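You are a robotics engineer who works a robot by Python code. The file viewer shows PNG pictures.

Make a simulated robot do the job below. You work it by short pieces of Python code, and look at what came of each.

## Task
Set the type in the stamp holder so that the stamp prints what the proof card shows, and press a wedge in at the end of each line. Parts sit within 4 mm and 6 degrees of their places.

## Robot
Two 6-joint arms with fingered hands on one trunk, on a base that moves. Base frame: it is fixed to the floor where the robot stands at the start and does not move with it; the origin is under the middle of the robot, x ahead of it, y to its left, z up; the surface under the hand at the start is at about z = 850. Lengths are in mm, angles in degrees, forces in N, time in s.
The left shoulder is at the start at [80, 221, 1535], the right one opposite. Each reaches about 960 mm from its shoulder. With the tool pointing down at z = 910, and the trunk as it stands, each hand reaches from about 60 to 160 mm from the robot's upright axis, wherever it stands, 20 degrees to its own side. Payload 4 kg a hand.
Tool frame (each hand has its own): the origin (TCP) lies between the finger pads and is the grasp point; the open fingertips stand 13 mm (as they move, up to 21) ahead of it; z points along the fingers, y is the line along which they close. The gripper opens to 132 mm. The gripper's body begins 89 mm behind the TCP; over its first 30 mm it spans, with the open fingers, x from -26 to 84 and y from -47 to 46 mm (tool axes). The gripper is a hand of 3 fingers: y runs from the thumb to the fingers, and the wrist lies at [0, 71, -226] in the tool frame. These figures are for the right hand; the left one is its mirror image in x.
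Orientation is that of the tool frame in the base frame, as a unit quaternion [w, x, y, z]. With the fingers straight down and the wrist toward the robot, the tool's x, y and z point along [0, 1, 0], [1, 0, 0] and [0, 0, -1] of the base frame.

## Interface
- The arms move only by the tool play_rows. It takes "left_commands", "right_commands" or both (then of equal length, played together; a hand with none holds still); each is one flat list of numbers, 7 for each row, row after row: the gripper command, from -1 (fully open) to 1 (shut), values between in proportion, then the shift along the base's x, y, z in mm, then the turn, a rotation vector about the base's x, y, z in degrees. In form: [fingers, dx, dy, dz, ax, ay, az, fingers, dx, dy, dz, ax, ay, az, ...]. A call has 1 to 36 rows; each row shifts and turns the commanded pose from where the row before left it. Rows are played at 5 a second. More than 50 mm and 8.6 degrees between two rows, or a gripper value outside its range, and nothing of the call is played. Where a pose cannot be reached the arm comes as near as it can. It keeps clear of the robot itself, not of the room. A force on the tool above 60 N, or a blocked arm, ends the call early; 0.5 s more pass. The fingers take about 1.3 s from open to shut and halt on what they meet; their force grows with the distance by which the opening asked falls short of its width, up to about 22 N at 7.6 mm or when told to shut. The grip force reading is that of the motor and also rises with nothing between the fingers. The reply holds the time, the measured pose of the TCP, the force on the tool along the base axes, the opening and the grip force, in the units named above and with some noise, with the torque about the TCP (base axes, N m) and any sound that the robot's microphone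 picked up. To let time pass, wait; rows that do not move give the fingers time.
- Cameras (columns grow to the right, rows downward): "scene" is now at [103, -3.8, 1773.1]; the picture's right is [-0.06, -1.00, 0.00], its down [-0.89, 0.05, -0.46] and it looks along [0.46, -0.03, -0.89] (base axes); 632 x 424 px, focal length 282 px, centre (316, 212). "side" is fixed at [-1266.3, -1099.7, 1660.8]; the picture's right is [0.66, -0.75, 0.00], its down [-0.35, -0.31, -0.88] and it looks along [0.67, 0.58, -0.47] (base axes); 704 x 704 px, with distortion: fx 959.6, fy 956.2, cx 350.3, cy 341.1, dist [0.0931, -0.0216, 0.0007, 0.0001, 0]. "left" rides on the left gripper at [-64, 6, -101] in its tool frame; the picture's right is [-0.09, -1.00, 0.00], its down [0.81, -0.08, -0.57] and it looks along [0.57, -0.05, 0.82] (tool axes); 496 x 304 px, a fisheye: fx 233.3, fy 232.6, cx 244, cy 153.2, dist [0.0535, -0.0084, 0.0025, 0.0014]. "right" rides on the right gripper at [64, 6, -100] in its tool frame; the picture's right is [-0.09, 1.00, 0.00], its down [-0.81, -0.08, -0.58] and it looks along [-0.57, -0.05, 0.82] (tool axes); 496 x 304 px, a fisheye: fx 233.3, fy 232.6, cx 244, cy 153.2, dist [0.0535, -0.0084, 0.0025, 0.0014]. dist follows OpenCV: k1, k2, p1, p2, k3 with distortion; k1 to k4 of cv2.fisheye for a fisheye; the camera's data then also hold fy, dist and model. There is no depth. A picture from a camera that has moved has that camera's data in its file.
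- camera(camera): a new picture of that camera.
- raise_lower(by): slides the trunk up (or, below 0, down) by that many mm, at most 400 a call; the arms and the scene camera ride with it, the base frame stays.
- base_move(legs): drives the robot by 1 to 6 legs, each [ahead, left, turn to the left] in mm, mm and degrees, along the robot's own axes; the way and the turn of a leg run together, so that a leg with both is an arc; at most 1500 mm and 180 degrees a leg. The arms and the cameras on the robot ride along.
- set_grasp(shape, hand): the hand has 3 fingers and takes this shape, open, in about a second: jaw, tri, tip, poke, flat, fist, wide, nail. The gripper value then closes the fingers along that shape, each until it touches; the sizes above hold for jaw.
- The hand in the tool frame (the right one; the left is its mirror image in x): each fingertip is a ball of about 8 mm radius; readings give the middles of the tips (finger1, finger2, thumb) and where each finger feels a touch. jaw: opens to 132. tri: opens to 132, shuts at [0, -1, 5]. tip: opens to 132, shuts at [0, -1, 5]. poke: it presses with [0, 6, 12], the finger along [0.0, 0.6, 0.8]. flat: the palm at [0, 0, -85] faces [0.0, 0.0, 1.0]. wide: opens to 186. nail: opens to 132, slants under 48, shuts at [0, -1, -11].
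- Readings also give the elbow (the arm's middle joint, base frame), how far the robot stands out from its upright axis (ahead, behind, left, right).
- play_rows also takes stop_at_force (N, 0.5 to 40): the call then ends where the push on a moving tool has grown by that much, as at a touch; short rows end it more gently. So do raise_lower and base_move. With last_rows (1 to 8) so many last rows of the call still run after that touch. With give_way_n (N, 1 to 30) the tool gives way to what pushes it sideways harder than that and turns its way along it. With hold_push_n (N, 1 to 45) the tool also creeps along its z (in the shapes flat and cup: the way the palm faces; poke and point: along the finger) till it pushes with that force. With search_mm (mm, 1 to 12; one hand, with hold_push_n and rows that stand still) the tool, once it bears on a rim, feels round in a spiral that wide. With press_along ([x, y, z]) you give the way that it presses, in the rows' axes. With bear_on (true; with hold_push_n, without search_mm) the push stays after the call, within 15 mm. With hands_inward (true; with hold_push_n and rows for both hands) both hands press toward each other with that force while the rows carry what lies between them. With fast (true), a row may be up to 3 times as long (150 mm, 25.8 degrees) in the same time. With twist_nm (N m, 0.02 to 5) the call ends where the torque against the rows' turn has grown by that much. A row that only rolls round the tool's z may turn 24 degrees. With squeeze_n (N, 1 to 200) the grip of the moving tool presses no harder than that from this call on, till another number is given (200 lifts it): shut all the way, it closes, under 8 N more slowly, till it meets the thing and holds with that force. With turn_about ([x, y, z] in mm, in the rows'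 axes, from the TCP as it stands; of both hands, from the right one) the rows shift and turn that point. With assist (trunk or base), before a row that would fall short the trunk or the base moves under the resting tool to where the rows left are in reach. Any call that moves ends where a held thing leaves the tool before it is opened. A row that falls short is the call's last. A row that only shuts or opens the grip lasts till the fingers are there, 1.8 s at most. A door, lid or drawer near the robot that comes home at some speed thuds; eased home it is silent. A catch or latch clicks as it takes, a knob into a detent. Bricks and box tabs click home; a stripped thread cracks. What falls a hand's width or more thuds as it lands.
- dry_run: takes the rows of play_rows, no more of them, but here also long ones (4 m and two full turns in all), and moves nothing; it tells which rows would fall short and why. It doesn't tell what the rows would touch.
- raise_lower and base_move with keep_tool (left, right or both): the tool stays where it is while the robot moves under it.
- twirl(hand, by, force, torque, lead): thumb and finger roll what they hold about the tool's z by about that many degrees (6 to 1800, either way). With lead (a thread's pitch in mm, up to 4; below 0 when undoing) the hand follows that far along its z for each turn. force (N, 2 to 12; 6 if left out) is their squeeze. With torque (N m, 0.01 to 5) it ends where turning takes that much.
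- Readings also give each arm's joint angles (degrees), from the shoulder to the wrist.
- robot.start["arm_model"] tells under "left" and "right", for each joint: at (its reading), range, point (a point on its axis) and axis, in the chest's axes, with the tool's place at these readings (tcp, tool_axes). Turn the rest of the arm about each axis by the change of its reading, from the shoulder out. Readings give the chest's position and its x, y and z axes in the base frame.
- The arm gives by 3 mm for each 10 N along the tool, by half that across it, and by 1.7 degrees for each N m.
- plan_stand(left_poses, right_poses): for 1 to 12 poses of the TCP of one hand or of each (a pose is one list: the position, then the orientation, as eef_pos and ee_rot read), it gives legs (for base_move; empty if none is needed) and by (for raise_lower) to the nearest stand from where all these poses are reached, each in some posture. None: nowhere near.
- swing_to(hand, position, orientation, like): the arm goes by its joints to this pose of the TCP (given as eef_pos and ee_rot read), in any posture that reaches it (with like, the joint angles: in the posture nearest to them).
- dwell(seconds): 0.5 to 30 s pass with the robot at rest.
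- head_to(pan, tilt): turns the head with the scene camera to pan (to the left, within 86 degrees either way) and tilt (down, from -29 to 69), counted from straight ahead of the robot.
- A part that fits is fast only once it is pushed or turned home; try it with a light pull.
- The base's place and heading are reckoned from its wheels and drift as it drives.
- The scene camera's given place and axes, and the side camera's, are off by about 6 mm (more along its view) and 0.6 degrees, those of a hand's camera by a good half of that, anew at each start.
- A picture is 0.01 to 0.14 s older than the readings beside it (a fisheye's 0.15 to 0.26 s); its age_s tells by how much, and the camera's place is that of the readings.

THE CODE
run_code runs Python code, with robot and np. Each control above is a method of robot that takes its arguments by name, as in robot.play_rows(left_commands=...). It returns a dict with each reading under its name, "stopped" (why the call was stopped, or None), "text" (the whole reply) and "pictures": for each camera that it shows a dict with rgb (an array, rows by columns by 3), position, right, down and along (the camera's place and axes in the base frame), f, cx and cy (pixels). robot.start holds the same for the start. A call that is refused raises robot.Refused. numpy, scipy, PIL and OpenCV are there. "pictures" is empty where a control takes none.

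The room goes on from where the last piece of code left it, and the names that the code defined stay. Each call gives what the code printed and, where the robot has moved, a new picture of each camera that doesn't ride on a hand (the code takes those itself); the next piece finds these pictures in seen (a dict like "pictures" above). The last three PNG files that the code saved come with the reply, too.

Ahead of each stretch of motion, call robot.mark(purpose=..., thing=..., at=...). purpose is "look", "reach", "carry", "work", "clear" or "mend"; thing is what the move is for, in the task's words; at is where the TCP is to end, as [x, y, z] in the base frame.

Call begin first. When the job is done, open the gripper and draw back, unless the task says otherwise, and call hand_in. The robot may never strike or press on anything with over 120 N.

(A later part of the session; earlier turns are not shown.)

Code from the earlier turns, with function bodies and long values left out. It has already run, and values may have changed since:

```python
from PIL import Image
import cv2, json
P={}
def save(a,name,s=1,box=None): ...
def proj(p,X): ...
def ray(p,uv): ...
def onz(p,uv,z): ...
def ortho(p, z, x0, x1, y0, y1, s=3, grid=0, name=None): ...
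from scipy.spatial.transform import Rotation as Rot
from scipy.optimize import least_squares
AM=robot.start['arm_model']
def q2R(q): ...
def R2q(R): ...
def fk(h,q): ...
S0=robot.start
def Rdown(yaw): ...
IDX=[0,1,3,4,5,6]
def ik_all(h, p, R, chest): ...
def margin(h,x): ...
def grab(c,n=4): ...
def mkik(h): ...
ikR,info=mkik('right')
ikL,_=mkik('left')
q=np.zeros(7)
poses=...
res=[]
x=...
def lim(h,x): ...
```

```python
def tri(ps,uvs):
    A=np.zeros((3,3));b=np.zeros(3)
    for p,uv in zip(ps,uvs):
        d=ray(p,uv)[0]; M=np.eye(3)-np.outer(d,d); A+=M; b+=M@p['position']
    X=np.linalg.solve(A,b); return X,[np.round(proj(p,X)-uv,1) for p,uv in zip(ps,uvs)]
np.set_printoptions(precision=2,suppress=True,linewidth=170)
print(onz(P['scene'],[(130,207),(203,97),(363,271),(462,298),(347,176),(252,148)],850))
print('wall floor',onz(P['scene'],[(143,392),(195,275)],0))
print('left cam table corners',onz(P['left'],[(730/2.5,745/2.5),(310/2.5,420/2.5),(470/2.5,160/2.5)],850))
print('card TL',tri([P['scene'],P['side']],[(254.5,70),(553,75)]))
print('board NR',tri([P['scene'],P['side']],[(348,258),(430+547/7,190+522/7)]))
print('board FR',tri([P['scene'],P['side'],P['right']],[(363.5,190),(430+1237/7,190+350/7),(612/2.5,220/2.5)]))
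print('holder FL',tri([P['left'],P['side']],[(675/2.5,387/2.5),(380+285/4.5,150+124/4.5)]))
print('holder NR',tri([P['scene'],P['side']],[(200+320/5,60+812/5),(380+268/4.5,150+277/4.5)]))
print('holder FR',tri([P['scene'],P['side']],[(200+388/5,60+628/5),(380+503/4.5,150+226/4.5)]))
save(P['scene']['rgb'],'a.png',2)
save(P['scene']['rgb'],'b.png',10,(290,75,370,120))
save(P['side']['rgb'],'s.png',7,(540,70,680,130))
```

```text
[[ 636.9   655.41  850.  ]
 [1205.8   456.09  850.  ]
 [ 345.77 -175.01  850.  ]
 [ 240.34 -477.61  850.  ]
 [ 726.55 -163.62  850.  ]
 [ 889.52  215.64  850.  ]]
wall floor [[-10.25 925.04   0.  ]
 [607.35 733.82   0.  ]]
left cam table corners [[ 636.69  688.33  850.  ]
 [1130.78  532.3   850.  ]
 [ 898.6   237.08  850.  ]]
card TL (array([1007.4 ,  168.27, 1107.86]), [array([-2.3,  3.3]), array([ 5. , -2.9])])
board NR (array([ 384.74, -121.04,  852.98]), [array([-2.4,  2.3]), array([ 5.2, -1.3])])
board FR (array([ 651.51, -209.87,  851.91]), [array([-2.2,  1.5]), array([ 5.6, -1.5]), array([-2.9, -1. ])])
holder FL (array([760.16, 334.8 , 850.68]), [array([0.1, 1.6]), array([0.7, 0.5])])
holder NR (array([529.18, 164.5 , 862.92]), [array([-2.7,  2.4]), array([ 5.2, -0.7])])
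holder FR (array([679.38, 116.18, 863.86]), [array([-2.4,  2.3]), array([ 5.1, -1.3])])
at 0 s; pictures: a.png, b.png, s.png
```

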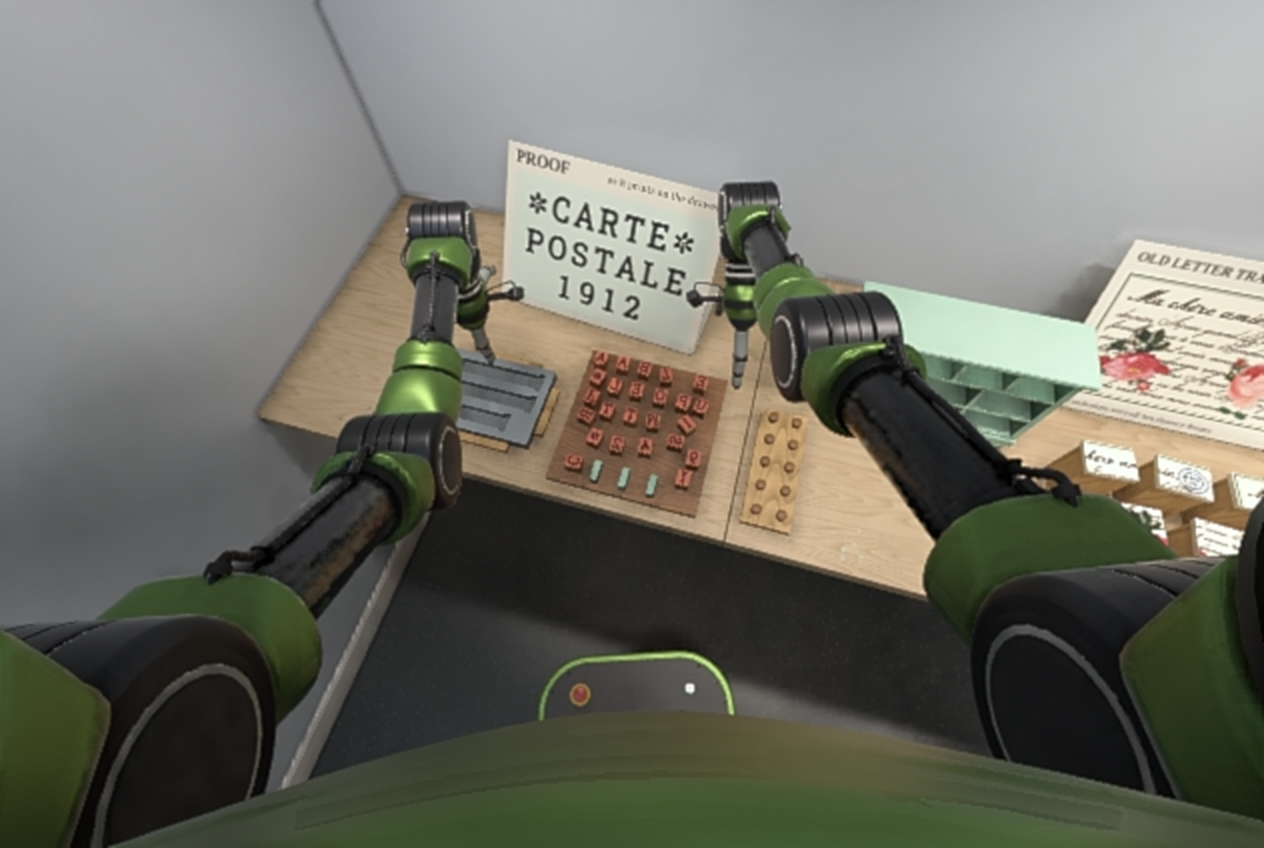

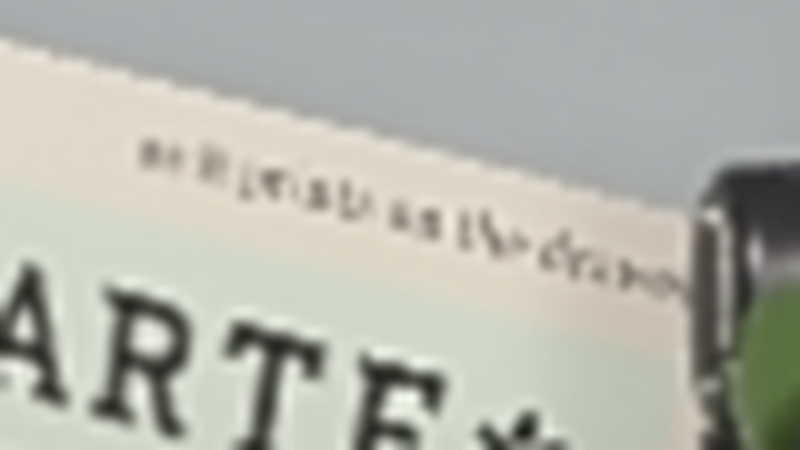

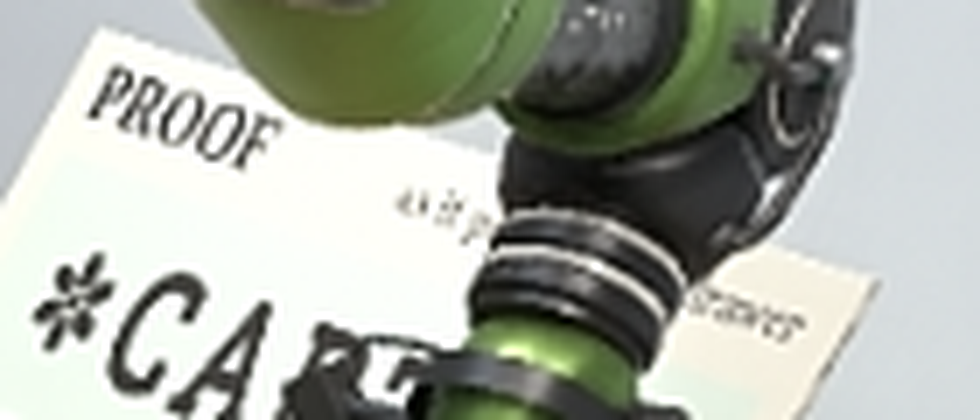

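```python
LAST=robot.camera(camera='right')
print(LAST.keys())
LAST=S0
def pose(h='right',r=None):
    r=r or LAST; return np.array(r[h+'_eef_pos'],float), q2R(r[h+'_ee_rot'])
def yawof(R): return np.degrees(np.arctan2(R[1,1],R[0,1]))
def rows_from(seq,g):
    out=[]
    if np.isscalar(g): g=[g]*(len(seq)-1)
    for (p0,R0),(p1,R1),gg in zip(seq[:-1],seq[1:],g):
        out+= [float(gg)]+[float(v) for v in p1-p0]+[float(v) for v in Rot.from_matrix(R1@R0.T).as_rotvec(degrees=True)]
    return out
def ease(n,k=0.25):
    t=(np.arange(n)+.5)/n; v=np.minimum(1,np.minimum(t,1-t)/k); return np.r_[0,np.cumsum(v)/v.sum()]
pR,RR=pose('right'); pL,RL=pose('left')
n=26; s=ease(n)
ch=np.array([7,0,1535.])
tR=np.array([474,-189,1115.]); seqR=[]
for a in s:
    b=np.clip((a-0.2)/0.8,0,1); b=b*b*(3-2*b)
    seqR.append((pR+(tR-pR)*b,Rdown(163*a)))
seqR[0]=(pR,RR)
tL=np.array([500,450,1180.]); RLt=Rot.from_euler('z',28,degrees=True).as_matrix()@Rot.from_euler('y',-32,degrees=True).as_matrix()@RL
rv=Rot.from_matrix(RLt@RL.T).as_rotvec()
seqL=[(pL+(tL-pL)*a,Rot.from_rotvec(rv*a).as_matrix()@RL) for a in s]
for i in range(0,n+1,2): print(ikR(*seqR[i],ch),ikL(*seqL[i],ch))
rr=rows_from(seqR,-1); rl=rows_from(seqL,-1)
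print(robot.dry_run(left_commands=rl,right_commands=rr)['text'])
```

```text
dict_keys(['stopped', 'text', 'taken', 'pictures'])
[  -2.33   56.1    14.47    1.61 -110.76    2.35] [  -0.03   37.12   54.93   -0.1  -103.7    -0.02]
[  -2.61   56.34   13.96    0.04 -110.53    0.04] [   0.23   35.87   57.49   -0.19 -104.53    0.14]
[  -3.46   54.98   16.77   -4.69 -111.71   -6.97] [   1.05   32.5    64.41   -0.48 -106.6     0.58]
[  -4.84   51.57   23.67  -12.67 -113.48  -19.32] [   2.5    27.71   74.18   -0.95 -109.09    1.17]
[  -6.52   46.17   34.35  -22.69 -114.03  -36.36] [   4.54   22.46   84.78   -1.54 -111.21    1.73]
[  -8.18   37.6    51.77  -31.93 -114.98  -55.44] [   6.81   17.93   93.83   -2.06 -112.46    2.04]
[  -9.79   28.94   69.52  -38.8  -113.61  -74.65] [   9.32   13.91  101.75   -2.45 -113.08    2.13]
[ -11.24   20.96   85.92  -42.16 -110.3   -92.7 ] [  12.14   10.31  108.78   -2.67 -113.19    2.  ]
[ -12.36   13.9   100.43  -41.79 -106.02 -109.29] [  15.29    7.06  115.05   -2.64 -112.89    1.66]
[ -12.84    7.94  112.56  -37.9  -101.49 -124.66] [  18.82    4.16  120.65   -2.3  -112.26    1.12]
[ -12.28    3.28  121.74  -30.82  -97.   -139.3 ] [  22.77    1.6   125.61   -1.59 -111.35    0.38]
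[ -10.91    0.76  126.34  -23.43  -93.6  -150.47] [  26.11   -0.13  129.02   -0.74 -110.52   -0.31]
[  -9.67   -0.22  127.88  -18.27  -91.59 -157.3 ] [  28.25   -1.05  130.9    -0.09 -109.98   -0.78]
[  -9.19   -0.45  128.17  -16.45  -90.92 -159.61] [  28.99   -1.33  131.5     0.15 -109.8    -0.94]
every row is in reach
left fingertips at the last pose, as now bent (base frame): [[540.0, 458.0, 1243.0], [529.0, 479.0, 1243.0], [469.0, 434.0, 1114.0]]
right fingertips at the last pose, as now bent (base frame): [[397.0, -179.0, 1112.0], [404.0, -156.0, 1112.0], [543.0, -211.0, 1113.0]]
at 0 s; pictures: scene, side
```

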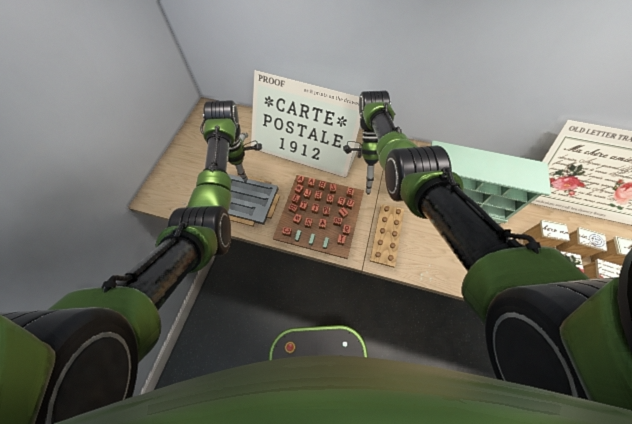

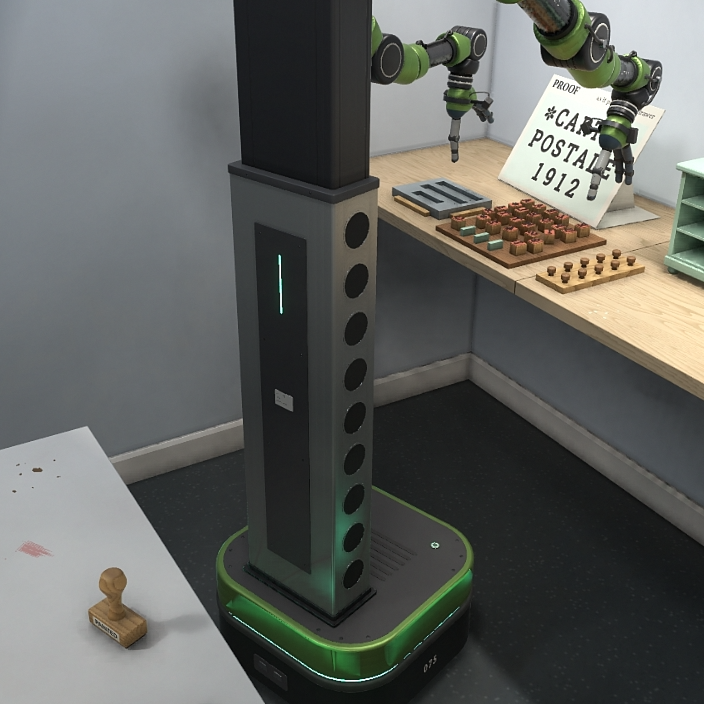

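```python
for bx,by in ((50,60),(75,60),(75,80),(100,60),(100,80),(75,100),(100,100),(125,60),(125,40),(150,40)):
    print('stand',bx,by)
    for dz in (-20,-120,-170):
        ch=np.array([7+bx,by,1540+dz])
        print(str(dz).ljust(5),' '.join(lim('right',ikR(np.array(p)-[0,0,8],Rdown(y),ch)).ljust(6) for p,y in poses))
```

```text
stand 50 60
-20   far    J4:18  far    J4:42  far    J4:41  J4:44  J7:40  J7:19  J7:35  J7:27  J7:14  J6:47  J6:10  J6:4   J7:46  J6:49  J6:39  J7:10 
-120  far    J6:47  far    J6:41  J4:37  J6:38  J7:35  J7:31  J7:13  J7:28  J7:20  J7:9   J6:33  J6:-3  J6:-11 J4:29  J6:35  J6:25  J7:7  
-170  far    J6:40  far    J6:35  J6:37  J6:31  J7:32  J7:27  J7:11  J7:24  J7:18  J7:8   J6:26  J6:-9  J6:-17 J4:22  J6:28  J6:19  J7:5  
stand 75 60
-20   far    J4:36  far    J4:50  far    J4:48  J7:46  J7:40  J7:18  J7:36  J7:29  J7:15  J6:45  J6:9   J6:1   J4:44  J6:48  J6:38  J7:11 
-120  far    J6:44  far    J6:39  J6:41  J6:35  J7:35  J7:31  J7:13  J7:28  J7:22  J7:10  J6:32  J6:-5  J6:-13 J4:26  J6:34  J6:24  J7:7  
-170  far    J6:37  J4:27  J6:32  J6:34  J6:29  J7:32  J7:27  J7:11  J7:25  J4:15  J7:9   J6:25  J6:-11 J6:-20 J4:19  J6:27  J6:18  J7:6  
stand 75 80
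-20   far    J4:42  far    J6:53  far    J6:49  J7:43  J7:37  J7:15  J7:32  J7:24  J7:10  J6:46  J6:10  J6:2   J4:43  J6:49  J6:39  J7:7  
-120  far    J6:44  J4:13  J6:39  J6:40  J6:35  J7:33  J7:28  J7:10  J7:25  J7:18  J7:6   J6:33  J6:-3  J6:-13 J4:25  J4:35  J6:26  J7:4  
-170  J4:16  J6:37  J4:38  J6:32  J6:33  J6:28  J7:30  J7:25  J7:9   J7:22  J4:15  J7:5   J6:26  J6:-9  J6:-19 J4:18  J4:28  J6:19  J7:3  
stand 100 60
-20   far    J4:45  far    J6:51  far    J6:47  J7:45  J7:40  J7:18  J7:36  J7:32  J7:16  J6:44  J6:8   J6:-0  J4:41  J6:46  J6:37  J7:11 
-120  far    J6:41  J4:18  J6:36  J6:38  J6:33  J7:35  J7:31  J7:13  J7:28  J4:20  J7:12  J6:30  J6:-6  J6:-15 J4:24  J6:33  J6:24  J7:7  
-170  J4:23  J6:34  J4:39  J6:30  J6:31  J6:26  J7:32  J7:28  J7:11  J7:25  J4:12  J7:10  J6:23  J6:-12 J6:-22 J4:16  J6:25  J6:17  J7:6  
stand 100 80
-20   far    J4:50  far    J6:51  J4:25  J6:47  J7:42  J7:37  J7:15  J7:33  J7:26  J7:10  J6:45  J6:9   J6:-0  J4:40  J6:48  J6:39  J7:8  
-120  far    J6:41  J4:34  J6:36  J6:37  J6:33  J7:33  J7:29  J7:10  J7:25  J4:19  J7:7   J6:31  J6:-4  J6:-14 J4:23  J4:32  J6:25  J7:4  
-170  J4:35  J6:34  J6:39  J6:30  J6:30  J6:26  J7:30  J7:25  J7:8   J7:22  J4:12  J7:5   J6:24  J6:-10 J6:-21 J4:15  J4:25  J6:19  J7:3  
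stand 75 100
-20   far    J4:47  far    J6:53  J4:25  J6:49  J7:40  J7:34  J7:11  J7:29  J7:18  J7:4   J6:48  J6:12  J6:2   J7:40  J4:50  J6:41  J7:4  
-120  far    J6:44  J4:32  J6:39  J6:39  J6:35  J7:31  J7:26  J7:7   J7:22  J7:13  J7:1   J6:34  J6:-1  J6:-12 J4:24  J4:33  J6:28  J7:1  
-170  J4:32  J6:37  J6:41  J6:32  J6:32  J6:28  J7:27  J7:23  J7:6   J7:19  J7:11  J7:0   J6:27  J6:-7  J6:-18 J4:17  J4:26  J6:21  J7:0  
stand 100 100
-20   far    J4:54  far    J6:51  J4:37  J6:46  J7:40  J7:34  J7:11  J7:29  J7:19  J7:4   J6:46  J6:11  J6:1   J4:39  J4:47  J6:41  J7:4  
-120  J4:28  J6:41  J4:42  J6:37  J6:36  J6:33  J7:31  J7:26  J7:7   J7:22  J7:14  J7:2   J6:33  J6:-2  J6:-14 J4:22  J4:30  J6:27  J7:1  
-170  J6:43  J6:34  J6:37  J6:30  J6:29  J6:26  J7:28  J7:23  J7:6   J7:20  J4:11  J7:1   J6:25  J6:-8  J6:-20 J4:14  J4:23  J6:20  J7:1  
stand 125 60
-20   far    J4:52  far    J6:48  J4:24  J6:44  J7:45  J7:40  J7:18  J7:37  J4:35  J7:18  J6:42  J6:7   J6:-2  J4:39  J6:44  J6:36  J7:12 
-120  far    J6:39  J4:34  J6:34  J6:35  J6:30  J7:36  J7:32  J7:13  J7:29  J4:18  J7:13  J6:28  J6:-7  J6:-17 J4:22  J6:31  J6:23  J7:8  
-170  J4:37  J6:32  J6:37  J6:28  J6:28  J6:24  J7:32  J7:28  J7:11  J7:26  J4:10  J7:11  J6:22  J6:-13 J6:-23 J4:14  J6:24  J6:16  J7:6  
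stand 125 40
-20   far    J4:47  far    J6:48  far    J6:45  J7:48  J7:43  J7:22  J7:40  J4:36  J7:25  J6:41  J6:5   J6:-2  J4:40  J6:43  J6:34  J7:15 
-120  far    J6:39  J4:19  J6:34  J6:36  J6:31  J7:38  J7:34  J7:16  J7:32  J4:18  J7:18  J6:27  J6:-9  J6:-17 J4:23  J6:29  J6:21  J7:11 
-170  J4:26  J6:32  J4:39  J6:28  J6:29  J6:24  J7:34  J7:30  J7:14  J7:28  J4:11  J4:13  J6:20  J6:-15 J6:-24 J4:15  J6:22  J6:14  J7:9  
stand 150 40
-20   far    J6:51  far    J6:46  J4:20  J6:42  J7:48  J7:43  J7:23  J7:42  J4:34  J7:28  J6:39  J6:4   J6:-4  J4:39  J6:41  J6:33  J7:16 
-120  J4:16  J6:36  J4:34  J6:32  J6:33  J6:28  J7:39  J7:35  J7:17  J4:33  J4:16  J4:18  J6:25  J6:-10 J6:-19 J4:21  J6:27  J6:20  J7:12 
-170  J4:38  J6:30  J6:35  J6:25  J6:27  J6:22  J6:34  J7:31  J7:14  J4:26  J4:8   J4:11  J6:19  J6:-16 J6:-26 J4:13  J6:21  J6:13  J7:10
at 0 s; pictures: none, as the robot has not moved
```

```python
tR=np.array([449,-169,1130.]); seqR=[]
for a in s:
    b=np.clip((a-0.22)/0.78,0,1); b=b*b*(3-2*b)
    seqR.append((pR+(tR-pR)*b,Rdown(163*a)))
seqR[0]=(pR,RR)
off=np.array([100,80,-150.])
ext=[(np.array(p)-off,Rdown(y)) for p,y in (([712,292,872],163),([600,295,872],163),([578,220,920],163),([495,72,920],163),([455,-107,872],168),([640,-160,872],163))]
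tL=np.array([500,450,1200.])
RLt=Rot.from_euler('z',28,degrees=True).as_matrix()@Rot.from_euler('y',-36,degrees=True).as_matrix()@RL
rv=Rot.from_matrix(RLt@RL.T).as_rotvec()
seqL=[(pL+(tL-pL)*a,Rot.from_rotvec(rv*a).as_matrix()@RL) for a in s]
print(robot.dry_run(left_commands=rows_from(seqL+[seqL[-1]]*6,-1),right_commands=rows_from(seqR+ext,-1))['text'])
```

```text
every row is in reach
left fingertips at the last pose, as now bent (base frame): [[536.0, 456.0, 1266.0], [525.0, 477.0, 1266.0], [473.0, 436.0, 1132.0]]
right fingertips at the last pose, as now bent (base frame): [[463.0, -230.0, 1019.0], [470.0, -207.0, 1019.0], [609.0, -262.0, 1020.0]]
at 0 s; pictures: scene, side
```

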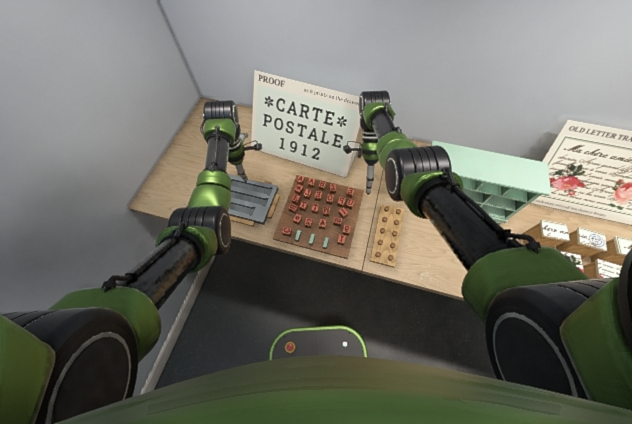

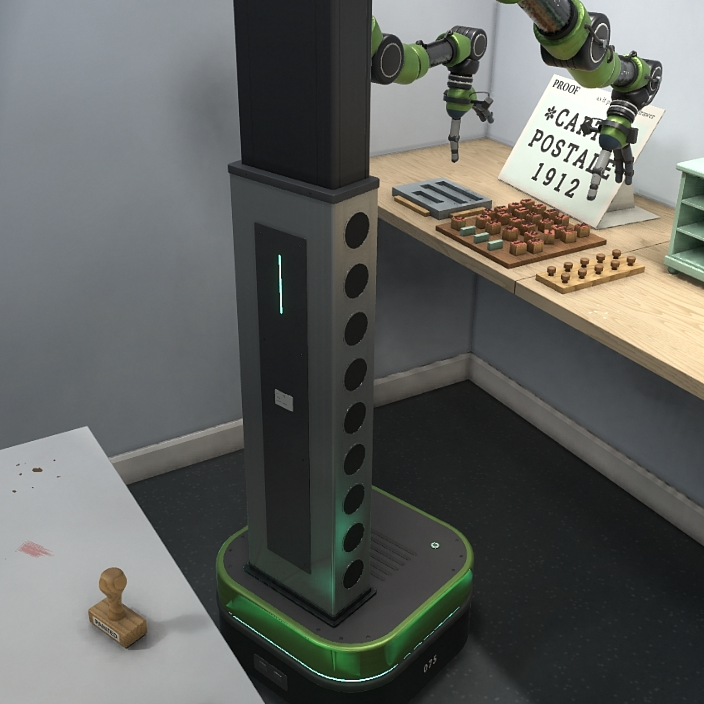

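```python
def show(r,h='right'):
    print('t',r['time'],'stop',r['stopped'],'p',r[h+'_eef_pos'],'yaw %.1f'%yawof(q2R(r[h+'_ee_rot'])),'z',q2R(r[h+'_ee_rot'])[:,2].round(3).tolist(),'F',r[h+'_contact_force'],'w',r[h+'_grip_width'],'g',r[h+'_grasp_force'])
robot.mark(purpose='reach',thing='type on the tray',at=[549,-89,980])
LAST=robot.play_rows(left_commands=rows_from(seqL,-1),right_commands=rows_from(seqR,-1)); show(LAST); show(LAST,'left')
if not LAST['stopped']:
    LAST=robot.base_move(legs=[[100,80,0]]); show(LAST)
    print(LAST['text'])
```

```text
t 6.5 stop None p [445.8, -169.0, 1131.2] yaw 162.8 z [-0.002, 0.003, -1.0] F [-0.2, -0.2, 0.5] w 131.9 g 0.0
t 6.5 stop None p [498.5, 449.3, 1200.7] yaw 28.6 z [0.799, 0.422, -0.429] F [0.1, 0.4, -0.2] w 131.6 g 0.2
t 8.7 stop None p [546.0, -90.6, 1132.7] yaw 162.6 z [0.0, 0.003, -1.0] F [0.4, -0.9, -1.1] w 131.9 g 0.0
time: 8.7
left_eef_pos: [600.8, 528.8, 1201.2]
left_ee_rot: [0.277, 0.436, 0.725, 0.456]
left_contact_force: [0.2, 0.8, -0.1]
left_moment: [-0.01, -0.02, -0.01]
left_grip_width: 131.6
left_grasp_force: 0.1
left_shape: jaw
left_fingertips: [[-11.8, 74.0, 5.5], [11.5, 74.1, 4.7], [0.7, -74.8, 4.2]]
left_joint angles: [29.1, -2.2, 0.0, 134.8, 0.7, -107.9, -0.6]
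left_elbow: [203.2, 313.6, 1160.4]
right_eef_pos: [546.0, -90.6, 1132.7]
right_ee_rot: [0.001, -0.592, 0.806, 0.001]
right_contact_force: [0.4, -0.9, -1.1]
right_moment: [0.01, 0.02, -0.01]
right_grip_width: 131.9
right_grasp_force: 0.0
right_shape: jaw
right_fingertips: [[12.2, 73.9, 5.1], [-12.7, 74.4, 5.0], [0.2, -74.8, 4.3]]
right_joint angles: [-13.5, -2.0, 0.0, 133.8, -19.1, -95.7, -157.4]
right_elbow: [206.2, -137.7, 1161.9]
trunk travel left (down, up): [-788.0, 52.0]
robot x, y, heading: [102.4, 82.8, -0.2]
stands out: [547.0, 290.0, 487.0, 308.0]
chest position: [101.9, 81.7, 1534.7]
chest axes: [[1.0, -0.0034, -0.0005], [0.0034, 1.0, 0.0003], [0.0005, -0.0003, 1.0]]
head pan, tilt: [-3.4, 62.7]
at 9 s; pictures: scene, side
```

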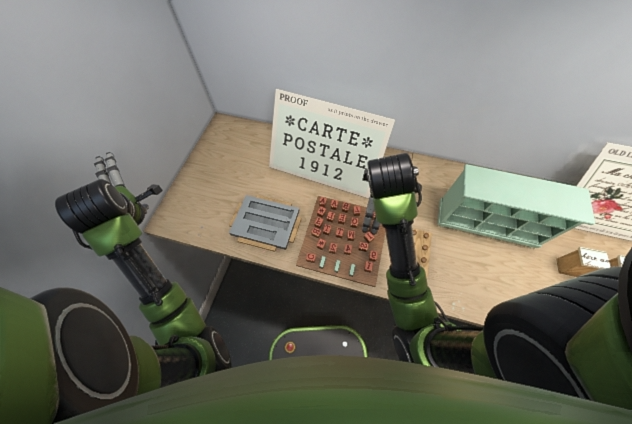

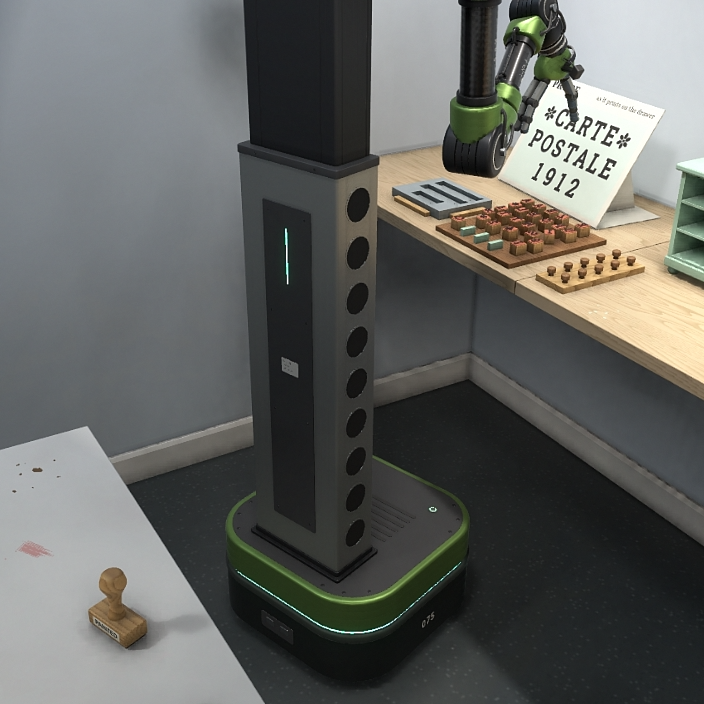

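```python
import time
V=[]
def look(tag,n=4):
    p=grab('right',n); p['tag']=tag; p['tcp'],p['R']=pose(); p['tips']=np.array(LAST['right_fingertips']); p['w']=LAST['right_grip_width']; V.append(p); return p
look('high')
LAST=robot.set_grasp(shape='tip',hand='right'); print(LAST['right_fingertips'])
LAST=robot.raise_lower(by=-150); show(LAST); print(LAST['right_fingertips'],LAST['chest position'])
p=look('tray1')
save(V[0]['rgb'],'a.png',2.5); save(p['rgb'],'b.png',2.5)
ortho(p,878,420,760,-200,120,3.3,20,'c.png');
```

```text
[[12.2, 73.9, 5.1], [-12.7, 74.4, 5.0], [0.2, -74.8, 4.3]]
t 11.9 stop None p [547.3, -89.1, 983.3] yaw 162.6 z [-0.001, 0.002, -1.0] F [0.2, -0.3, 0.3] w 131.9 g 0.1
[[12.2, 73.9, 5.1], [-12.7, 74.4, 5.0], [0.2, -74.8, 4.3]] [103.6, 81.5, 1386.1]
at 12 s; pictures: scene, side, a.png, b.png, c.png
```

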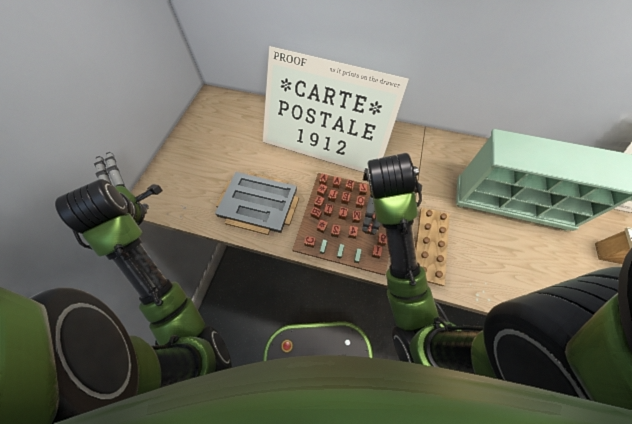

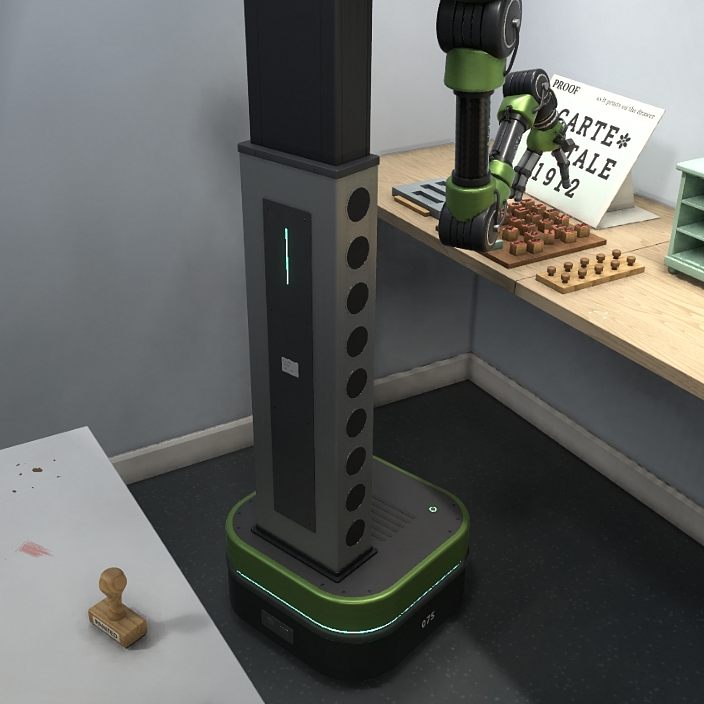

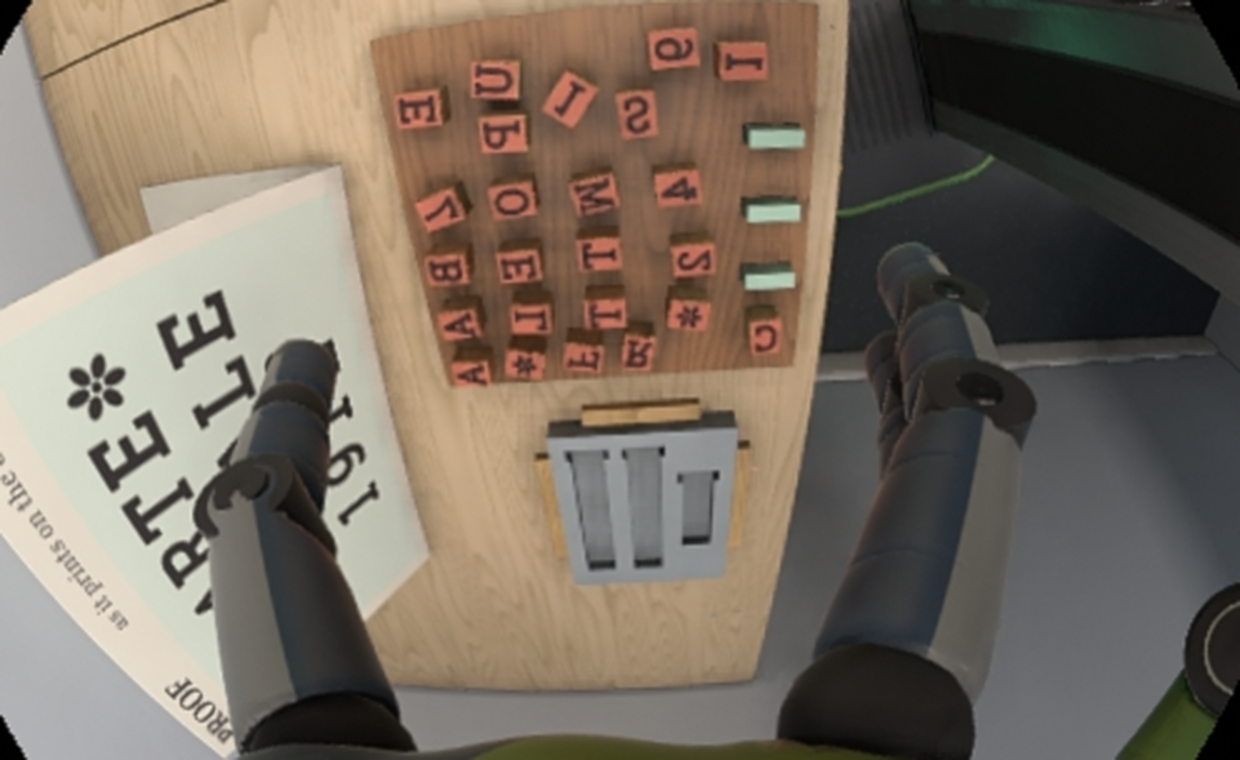

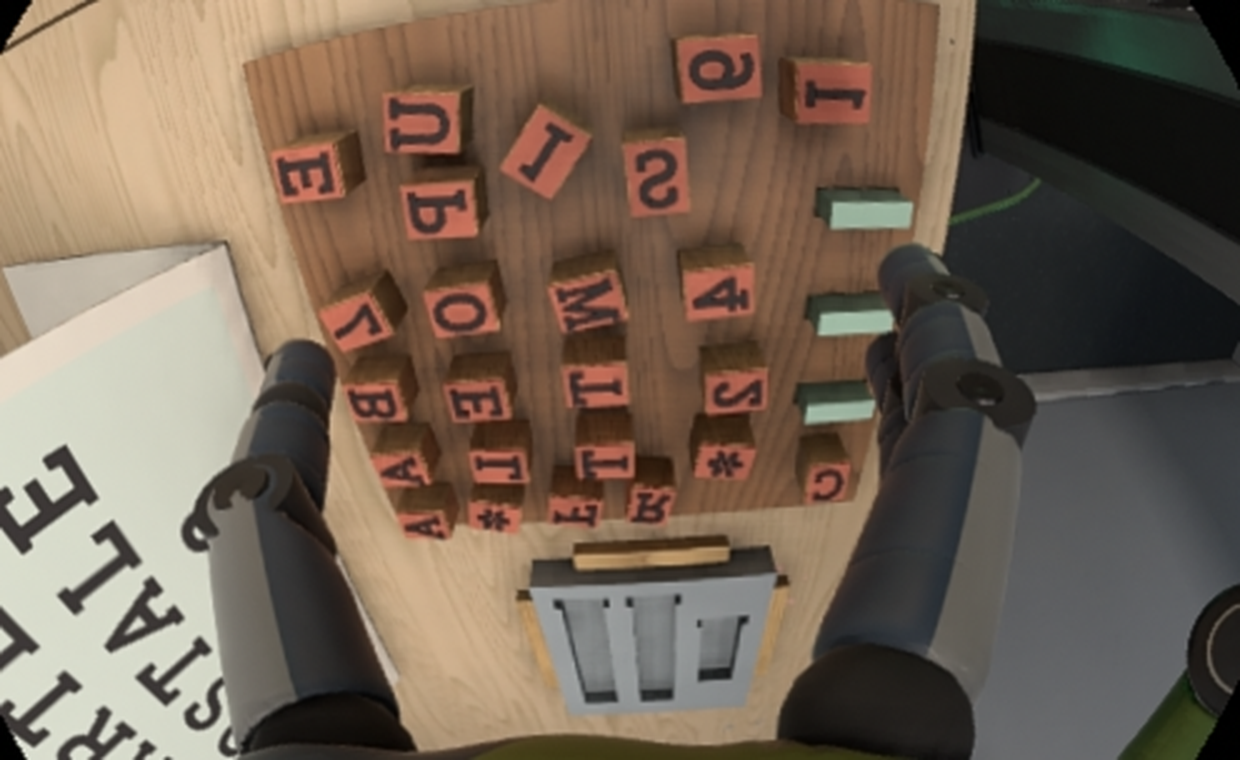

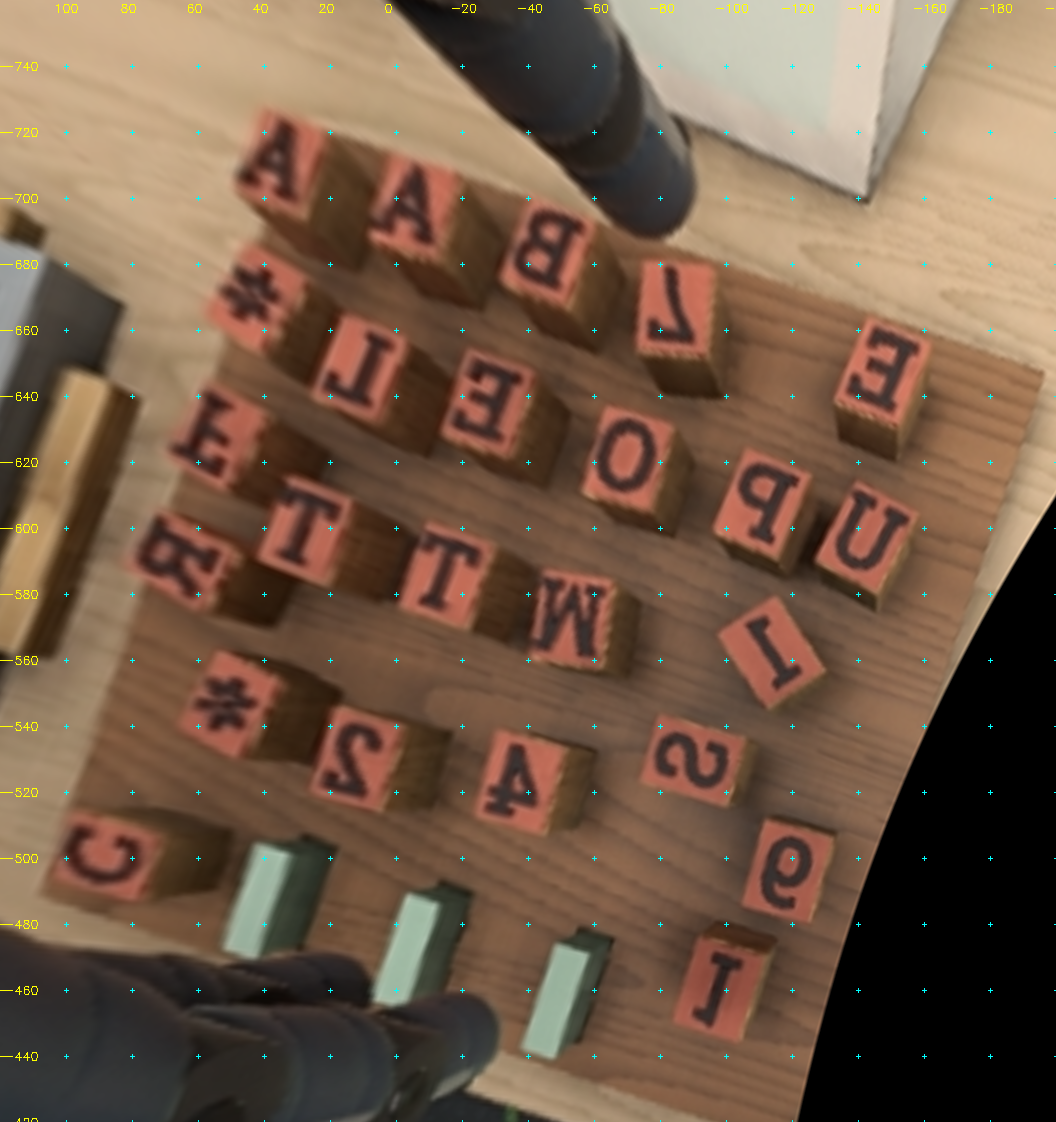

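```python
PHI=-17.0
def frame(phi):
    c,s=np.cos(np.radians(phi)),np.sin(np.radians(phi)); return np.array([c,s,0]),np.array([-s,c,0])
def patch(p,c,phi,ha,hl,s=8,img=None):
    a,l=frame(phi); H=int(2*ha*s);W=int(2*hl*s)
    A=ha-(np.arange(H)+.5)/s; L=hl-(np.arange(W)+.5)/s
    X=np.array(c,float)+A[:,None,None]*a+L[None,:,None]*l
    uv=proj(p,X).astype(np.float32)
    return cv2.remap(p['rgb'] if img is None else img,uv[...,0],uv[...,1],cv2.INTER_CUBIC)
im=V[1]['rgb']
for nm,(u,v) in dict(face=(545,125),face2=(700,90),board=(600,60),side=(720,255),side2=(790,90),shadow=(620,150),glyph=(545,152),wedge=(870,215)).items(): print(nm,im[int(v/2.5),int(u/2.5)])
T0=dict(A1=(710,35,-20),A2=(698,-5,-17),B=(682,-46,-20),s7=(667,-85,0),E2=(649,-147,-20),st1=(669,42,-30),L=(648,11,-20),E1=(637,-28,-20),O=(621,-70,-15),P=(607,-110,-20),U=(597,-142,-28),
 F=(626,54,-20),T1=(600,27,-17),T2=(586,-15,-17),M=(573,-54,-7),n1a=(562,-114,33),R=(590,65,68),st2=(547,50,-25),n2=(530,12,-15),n4=(523,-37,-12),S=(529,-90,-105),n9=(496,-119,-10),C=(501,88,-98),n1b=(461,-98,-15))
tiles=[]
for k,(x,y,ph) in T0.items():
    t=np.hstack([patch(v,(x,y,878),ph,20,17,4) for v in V[:2]]); cv2.putText(t,k,(2,12),0,.45,(255,255,0),1); tiles.append(t)
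Image.fromarray(np.vstack([np.hstack(tiles[i:i+4]) for i in range(0,24,4)])).save('a.png')
```

```text
face [121  69  58]
face2 [157  95  81]
board [130  99  76]
side [91 66 42]
side2 [67 40 24]
shadow [114  82  64]
glyph [63 51 47]
wedge [154 179 158]
at 12 s; pictures: a.png
```

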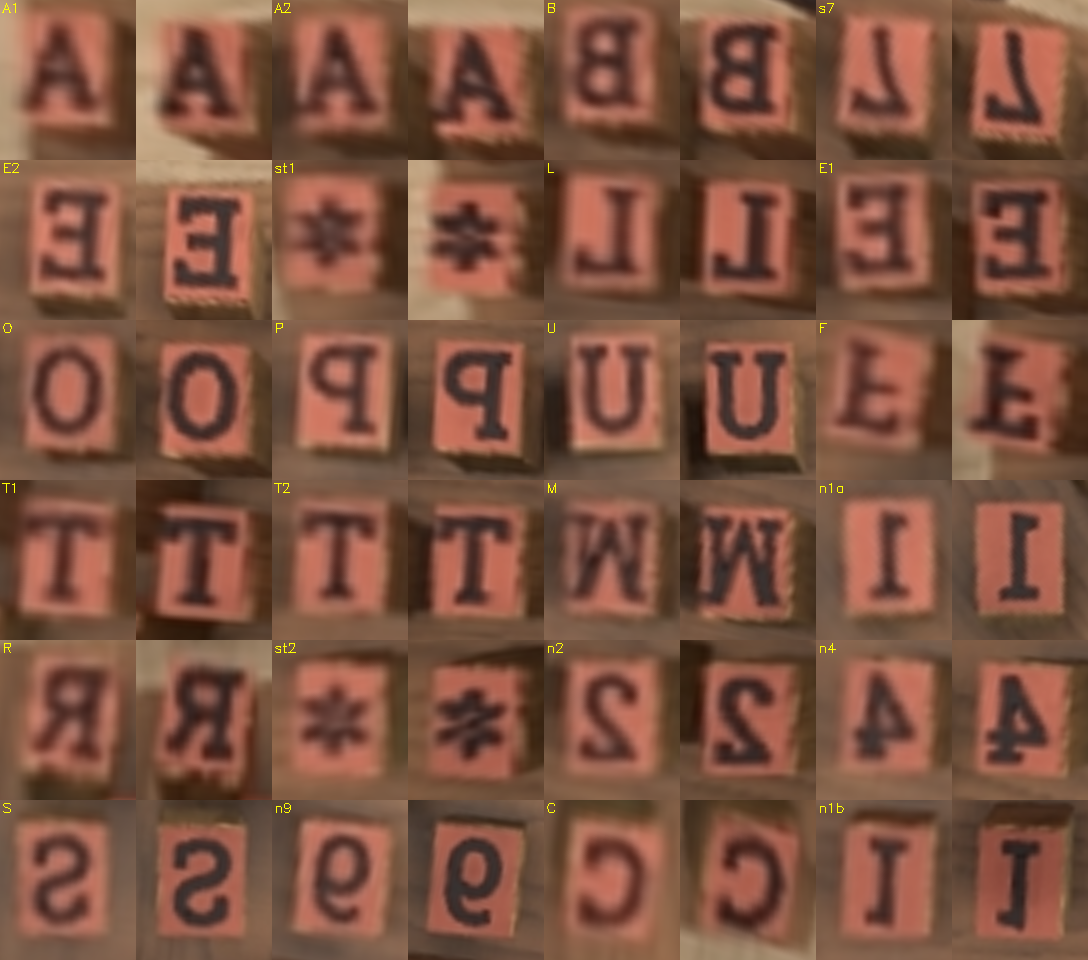

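```python
from scipy.ndimage import map_coordinates, gaussian_filter
def samp(img,uv): return map_coordinates(img,[uv[...,1],uv[...,0]],order=1,mode='nearest')
def red(p):
    if 'red' not in p:
        a=p['rgb'].astype(float); p['red']=gaussian_filter(a[...,0]-2*a[...,1]+a[...,2],0.4)
    return p['red']
def ball_outline(p,c,r=8,n=60):
    d=c-p['position']; D=np.linalg.norm(d); d/=D; e1=np.cross(d,p['right']); e1/=np.linalg.norm(e1); e2=np.cross(d,e1)
    t=np.linspace(0,2*np.pi,n); al=np.arcsin(r/D)
    return proj(p,p['position']+100*(np.cos(al)*d+np.sin(al)*(np.cos(t)[:,None]*e1+np.sin(t)[:,None]*e2)))
def overlay(p,curves,box,s=8):
    im=np.array(Image.fromarray(p['rgb']).crop(box).resize((int((box[2]-box[0])*s),int((box[3]-box[1])*s)),Image.BICUBIC))
    for c in curves:
        q=((np.array(c)+.5-box[:2])*s-.5); cv2.polylines(im,[np.round(q*16).astype(np.int32)],False,(0,255,0),1,cv2.LINE_AA,4)
    return im
p=V[1]
print('cam in tool',p['R'].T@(p['position']-p['tcp']),p['R'].T@p['right'],p['R'].T@p['down'],p['R'].T@p['along'])
cs=[ball_outline(p,p['tcp']+p['R']@t) for t in p['tips']]
Image.fromarray(np.hstack([overlay(p,cs,(90,120,150,190)),overlay(p,cs,(335,90,405,160))])).save('a.png')
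def rect_edges(p,c,phi,h,w,z,rng=2.5,ch=None,n=12):
    a,l=frame(phi); c=np.array([c[0],c[1],z]); img=red(p) if ch is None else ch
    out=[]; t=np.arange(-rng,rng+.01,.1)
    for k,(nv,tv,d,L) in enumerate(((a,l,h/2,w/2),(-a,l,h/2,w/2),(l,a,w/2,h/2),(-l,a,w/2,h/2))):
        for u in np.linspace(-L+2,L-2,n):
            X=c+nv*d+tv*u+t[:,None]*nv; uv=proj(p,X)
            if uv.min()<1 or uv[:,0].max()>494 or uv[:,1].max()>302: continue
            pr=samp(img,uv); g=-np.gradient(gaussian_filter(pr,2,mode='nearest')); i=np.argmax(g)
            if i<4 or i>len(t)-5: continue
            wv=np.clip(g-0.5*g[i],0,None); m=np.abs(t-t[i])<1.6; wv*=m
            con=pr[:i].max()-pr[i:].min()
            if con<18: continue
            tt=(wv@t)/wv.sum(); out.append((k,*proj(p,c+nv*(d+tt)+tv*u),con))
    return np.array(out).reshape(-1,4)
def rect_res(p,E,c,phi,h,w,z):
    if len(E)==0: return np.zeros(0)
    a,l=frame(phi); X=onz(p,E[:,1:3],z)-np.array([c[0],c[1],z]); k=E[:,0].astype(int)
    N=np.array([a,-a,l,-l])[k]; d=np.array([h/2,h/2,w/2,w/2])[k]
    return (X*N).sum(1)-d
def fit_rect(ps,x0,free=(0,1,2,3,4,5),rngs=(3.5,2.5,2.2)):
    x=np.array(x0,float); free=list(free)
    for rng in rngs:
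        Es=[rect_edges(p,x[:2],x[2],x[3],x[4],x[5],rng) for p in ps]
        def f(v):
            y=x.copy(); y[free]=v
            return np.concatenate([rect_res(p,E,y[:2],*y[2:])*np.minimum(E[:,3],50)/50*150/np.linalg.norm(p['position']-[y[0],y[1],y[5]]) for p,E in zip(ps,Es)])
        r=least_squares(f,x[free],loss='soft_l1',f_scale=.15); x[free]=r.x
    return x,Es,np.sqrt(np.median(r.fun**2))
TY={}
for k,(x,y,ph) in T0.items():
    TY[k],Es,e=fit_rect(V[:2],[x,y,ph,27,21,878]); print(k,TY[k],round(e,2),[len(E) for E in Es])
```

```text
cam in tool [ 62.32   5.11 -99.07] [-0.09  1.   -0.  ] [-0.81 -0.08 -0.58] [-0.57 -0.05  0.82]
A1 [714.55  37.81 -17.42  28.3   22.08 874.08] 0.1 [41, 47]
A2 [699.22  -4.27 -15.31  27.72  22.7  876.23] 0.1 [41, 46]
B [685.34 -45.29 -20.52  27.97  22.73 876.65] 0.09 [33, 47]
s7 [669.1  -83.55  -5.12  28.43  21.57 875.01] 0.12 [48, 48]
E2 [ 651.52 -147.75  -22.21   29.04   21.9   871.81] 0.08 [41, 48]
st1 [672.59  45.72 -33.72  27.51  22.62 874.35] 0.12 [46, 46]
L [649.48  11.65 -20.77  28.1   22.16 876.58] 0.09 [40, 47]
E1 [639.02 -27.2  -17.36  28.14  22.48 876.79] 0.08 [36, 47]
O [621.66 -70.14 -15.8   27.37  21.85 877.73] 0.13 [35, 46]
P [ 609.   -110.36  -22.58   27.79   21.59  875.34] 0.11 [41, 48]
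U [ 602.07 -142.36  -28.11   29.03   22.49  866.06] 0.09 [46, 47]
F [628.97  56.62 -29.52  28.11  22.92 876.22] 0.07 [38, 47]
T1 [599.96  27.53 -20.39  27.93  21.87 877.43] 0.07 [37, 45]
T2 [586.35 -14.41 -17.75  27.53  21.87 876.95] 0.09 [35, 46]
M [572.46 -53.66  -9.25  27.2   22.22 879.47] 0.09 [37, 46]
n1a [ 563.19 -112.99   33.16   27.68   21.09  874.75] 0.11 [48, 48]
R [590.15  64.83  58.75  26.68  22.33 878.1 ] 0.08 [34, 39]
st2 [546.53  49.86 -28.61  27.16  21.88 878.68] 0.09 [44, 44]
n2 [529.87  12.45 -16.03  27.67  22.21 877.88] 0.09 [48, 48]
n4 [523.08 -38.35 -14.69  26.87  21.27 879.98] 0.09 [48, 48]
S [ 529.53  -91.69 -106.34   26.46   20.14  885.  ] 0.09 [48, 48]
n9 [ 497.21 -119.81  -15.6    25.82   19.88  888.21] 0.09 [47, 48]
C [ 500.28   88.2  -106.06   28.72   22.16  877.92] 0.09 [39, 44]
n1b [461.06 -98.45 -17.69  26.87  20.47 881.38] 0.07 [48, 48]
at 12 s; pictures: a.png
```

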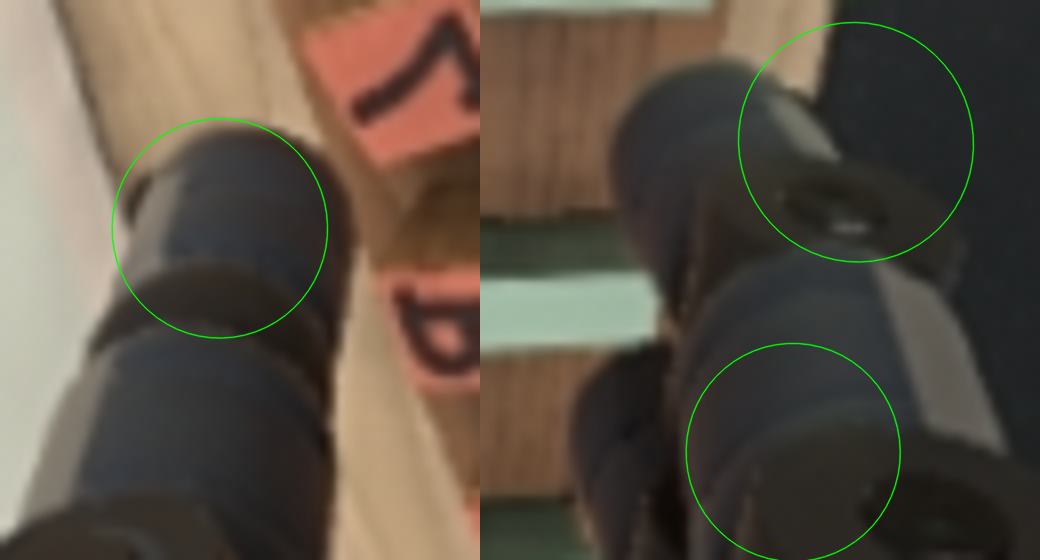

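```python
for i in range(4):
    r=robot.camera(camera='right'); q=r['pictures']['right']; print(q['position'],q['right'].tolist(),q['along'].tolist(),r['taken'])
print(r['text'])
r=robot.dry_run(right_commands=[-1,0,0,0,0,0,0]); print(r.keys()); print(r['text'])
```

```text
[ 523.9 -147.2 1082.3] [-0.9226, 0.3858, 0.0024] [0.2209, 0.5334, -0.8166] 
[ 523.9 -147.2 1082.3] [-0.9226, 0.3858, 0.0024] [0.2209, 0.5334, -0.8166] 
[ 523.9 -147.2 1082.3] [-0.9226, 0.3858, 0.0024] [0.2209, 0.5334, -0.8166] 
[ 523.9 -147.2 1082.3] [-0.9226, 0.3858, 0.0024] [0.2209, 0.5334, -0.8166] 
taken
dict_keys(['stopped', 'text', 'every row is in reach', 'right fingertips at the last pose, as now bent (base frame)', 'pictures'])
every row is in reach
right fingertips at the last pose, as now bent (base frame): [[474.0, -78.0, 977.0], [481.0, -55.0, 978.0], [619.0, -111.0, 978.0]]
at 12 s; pictures: scene, side
```

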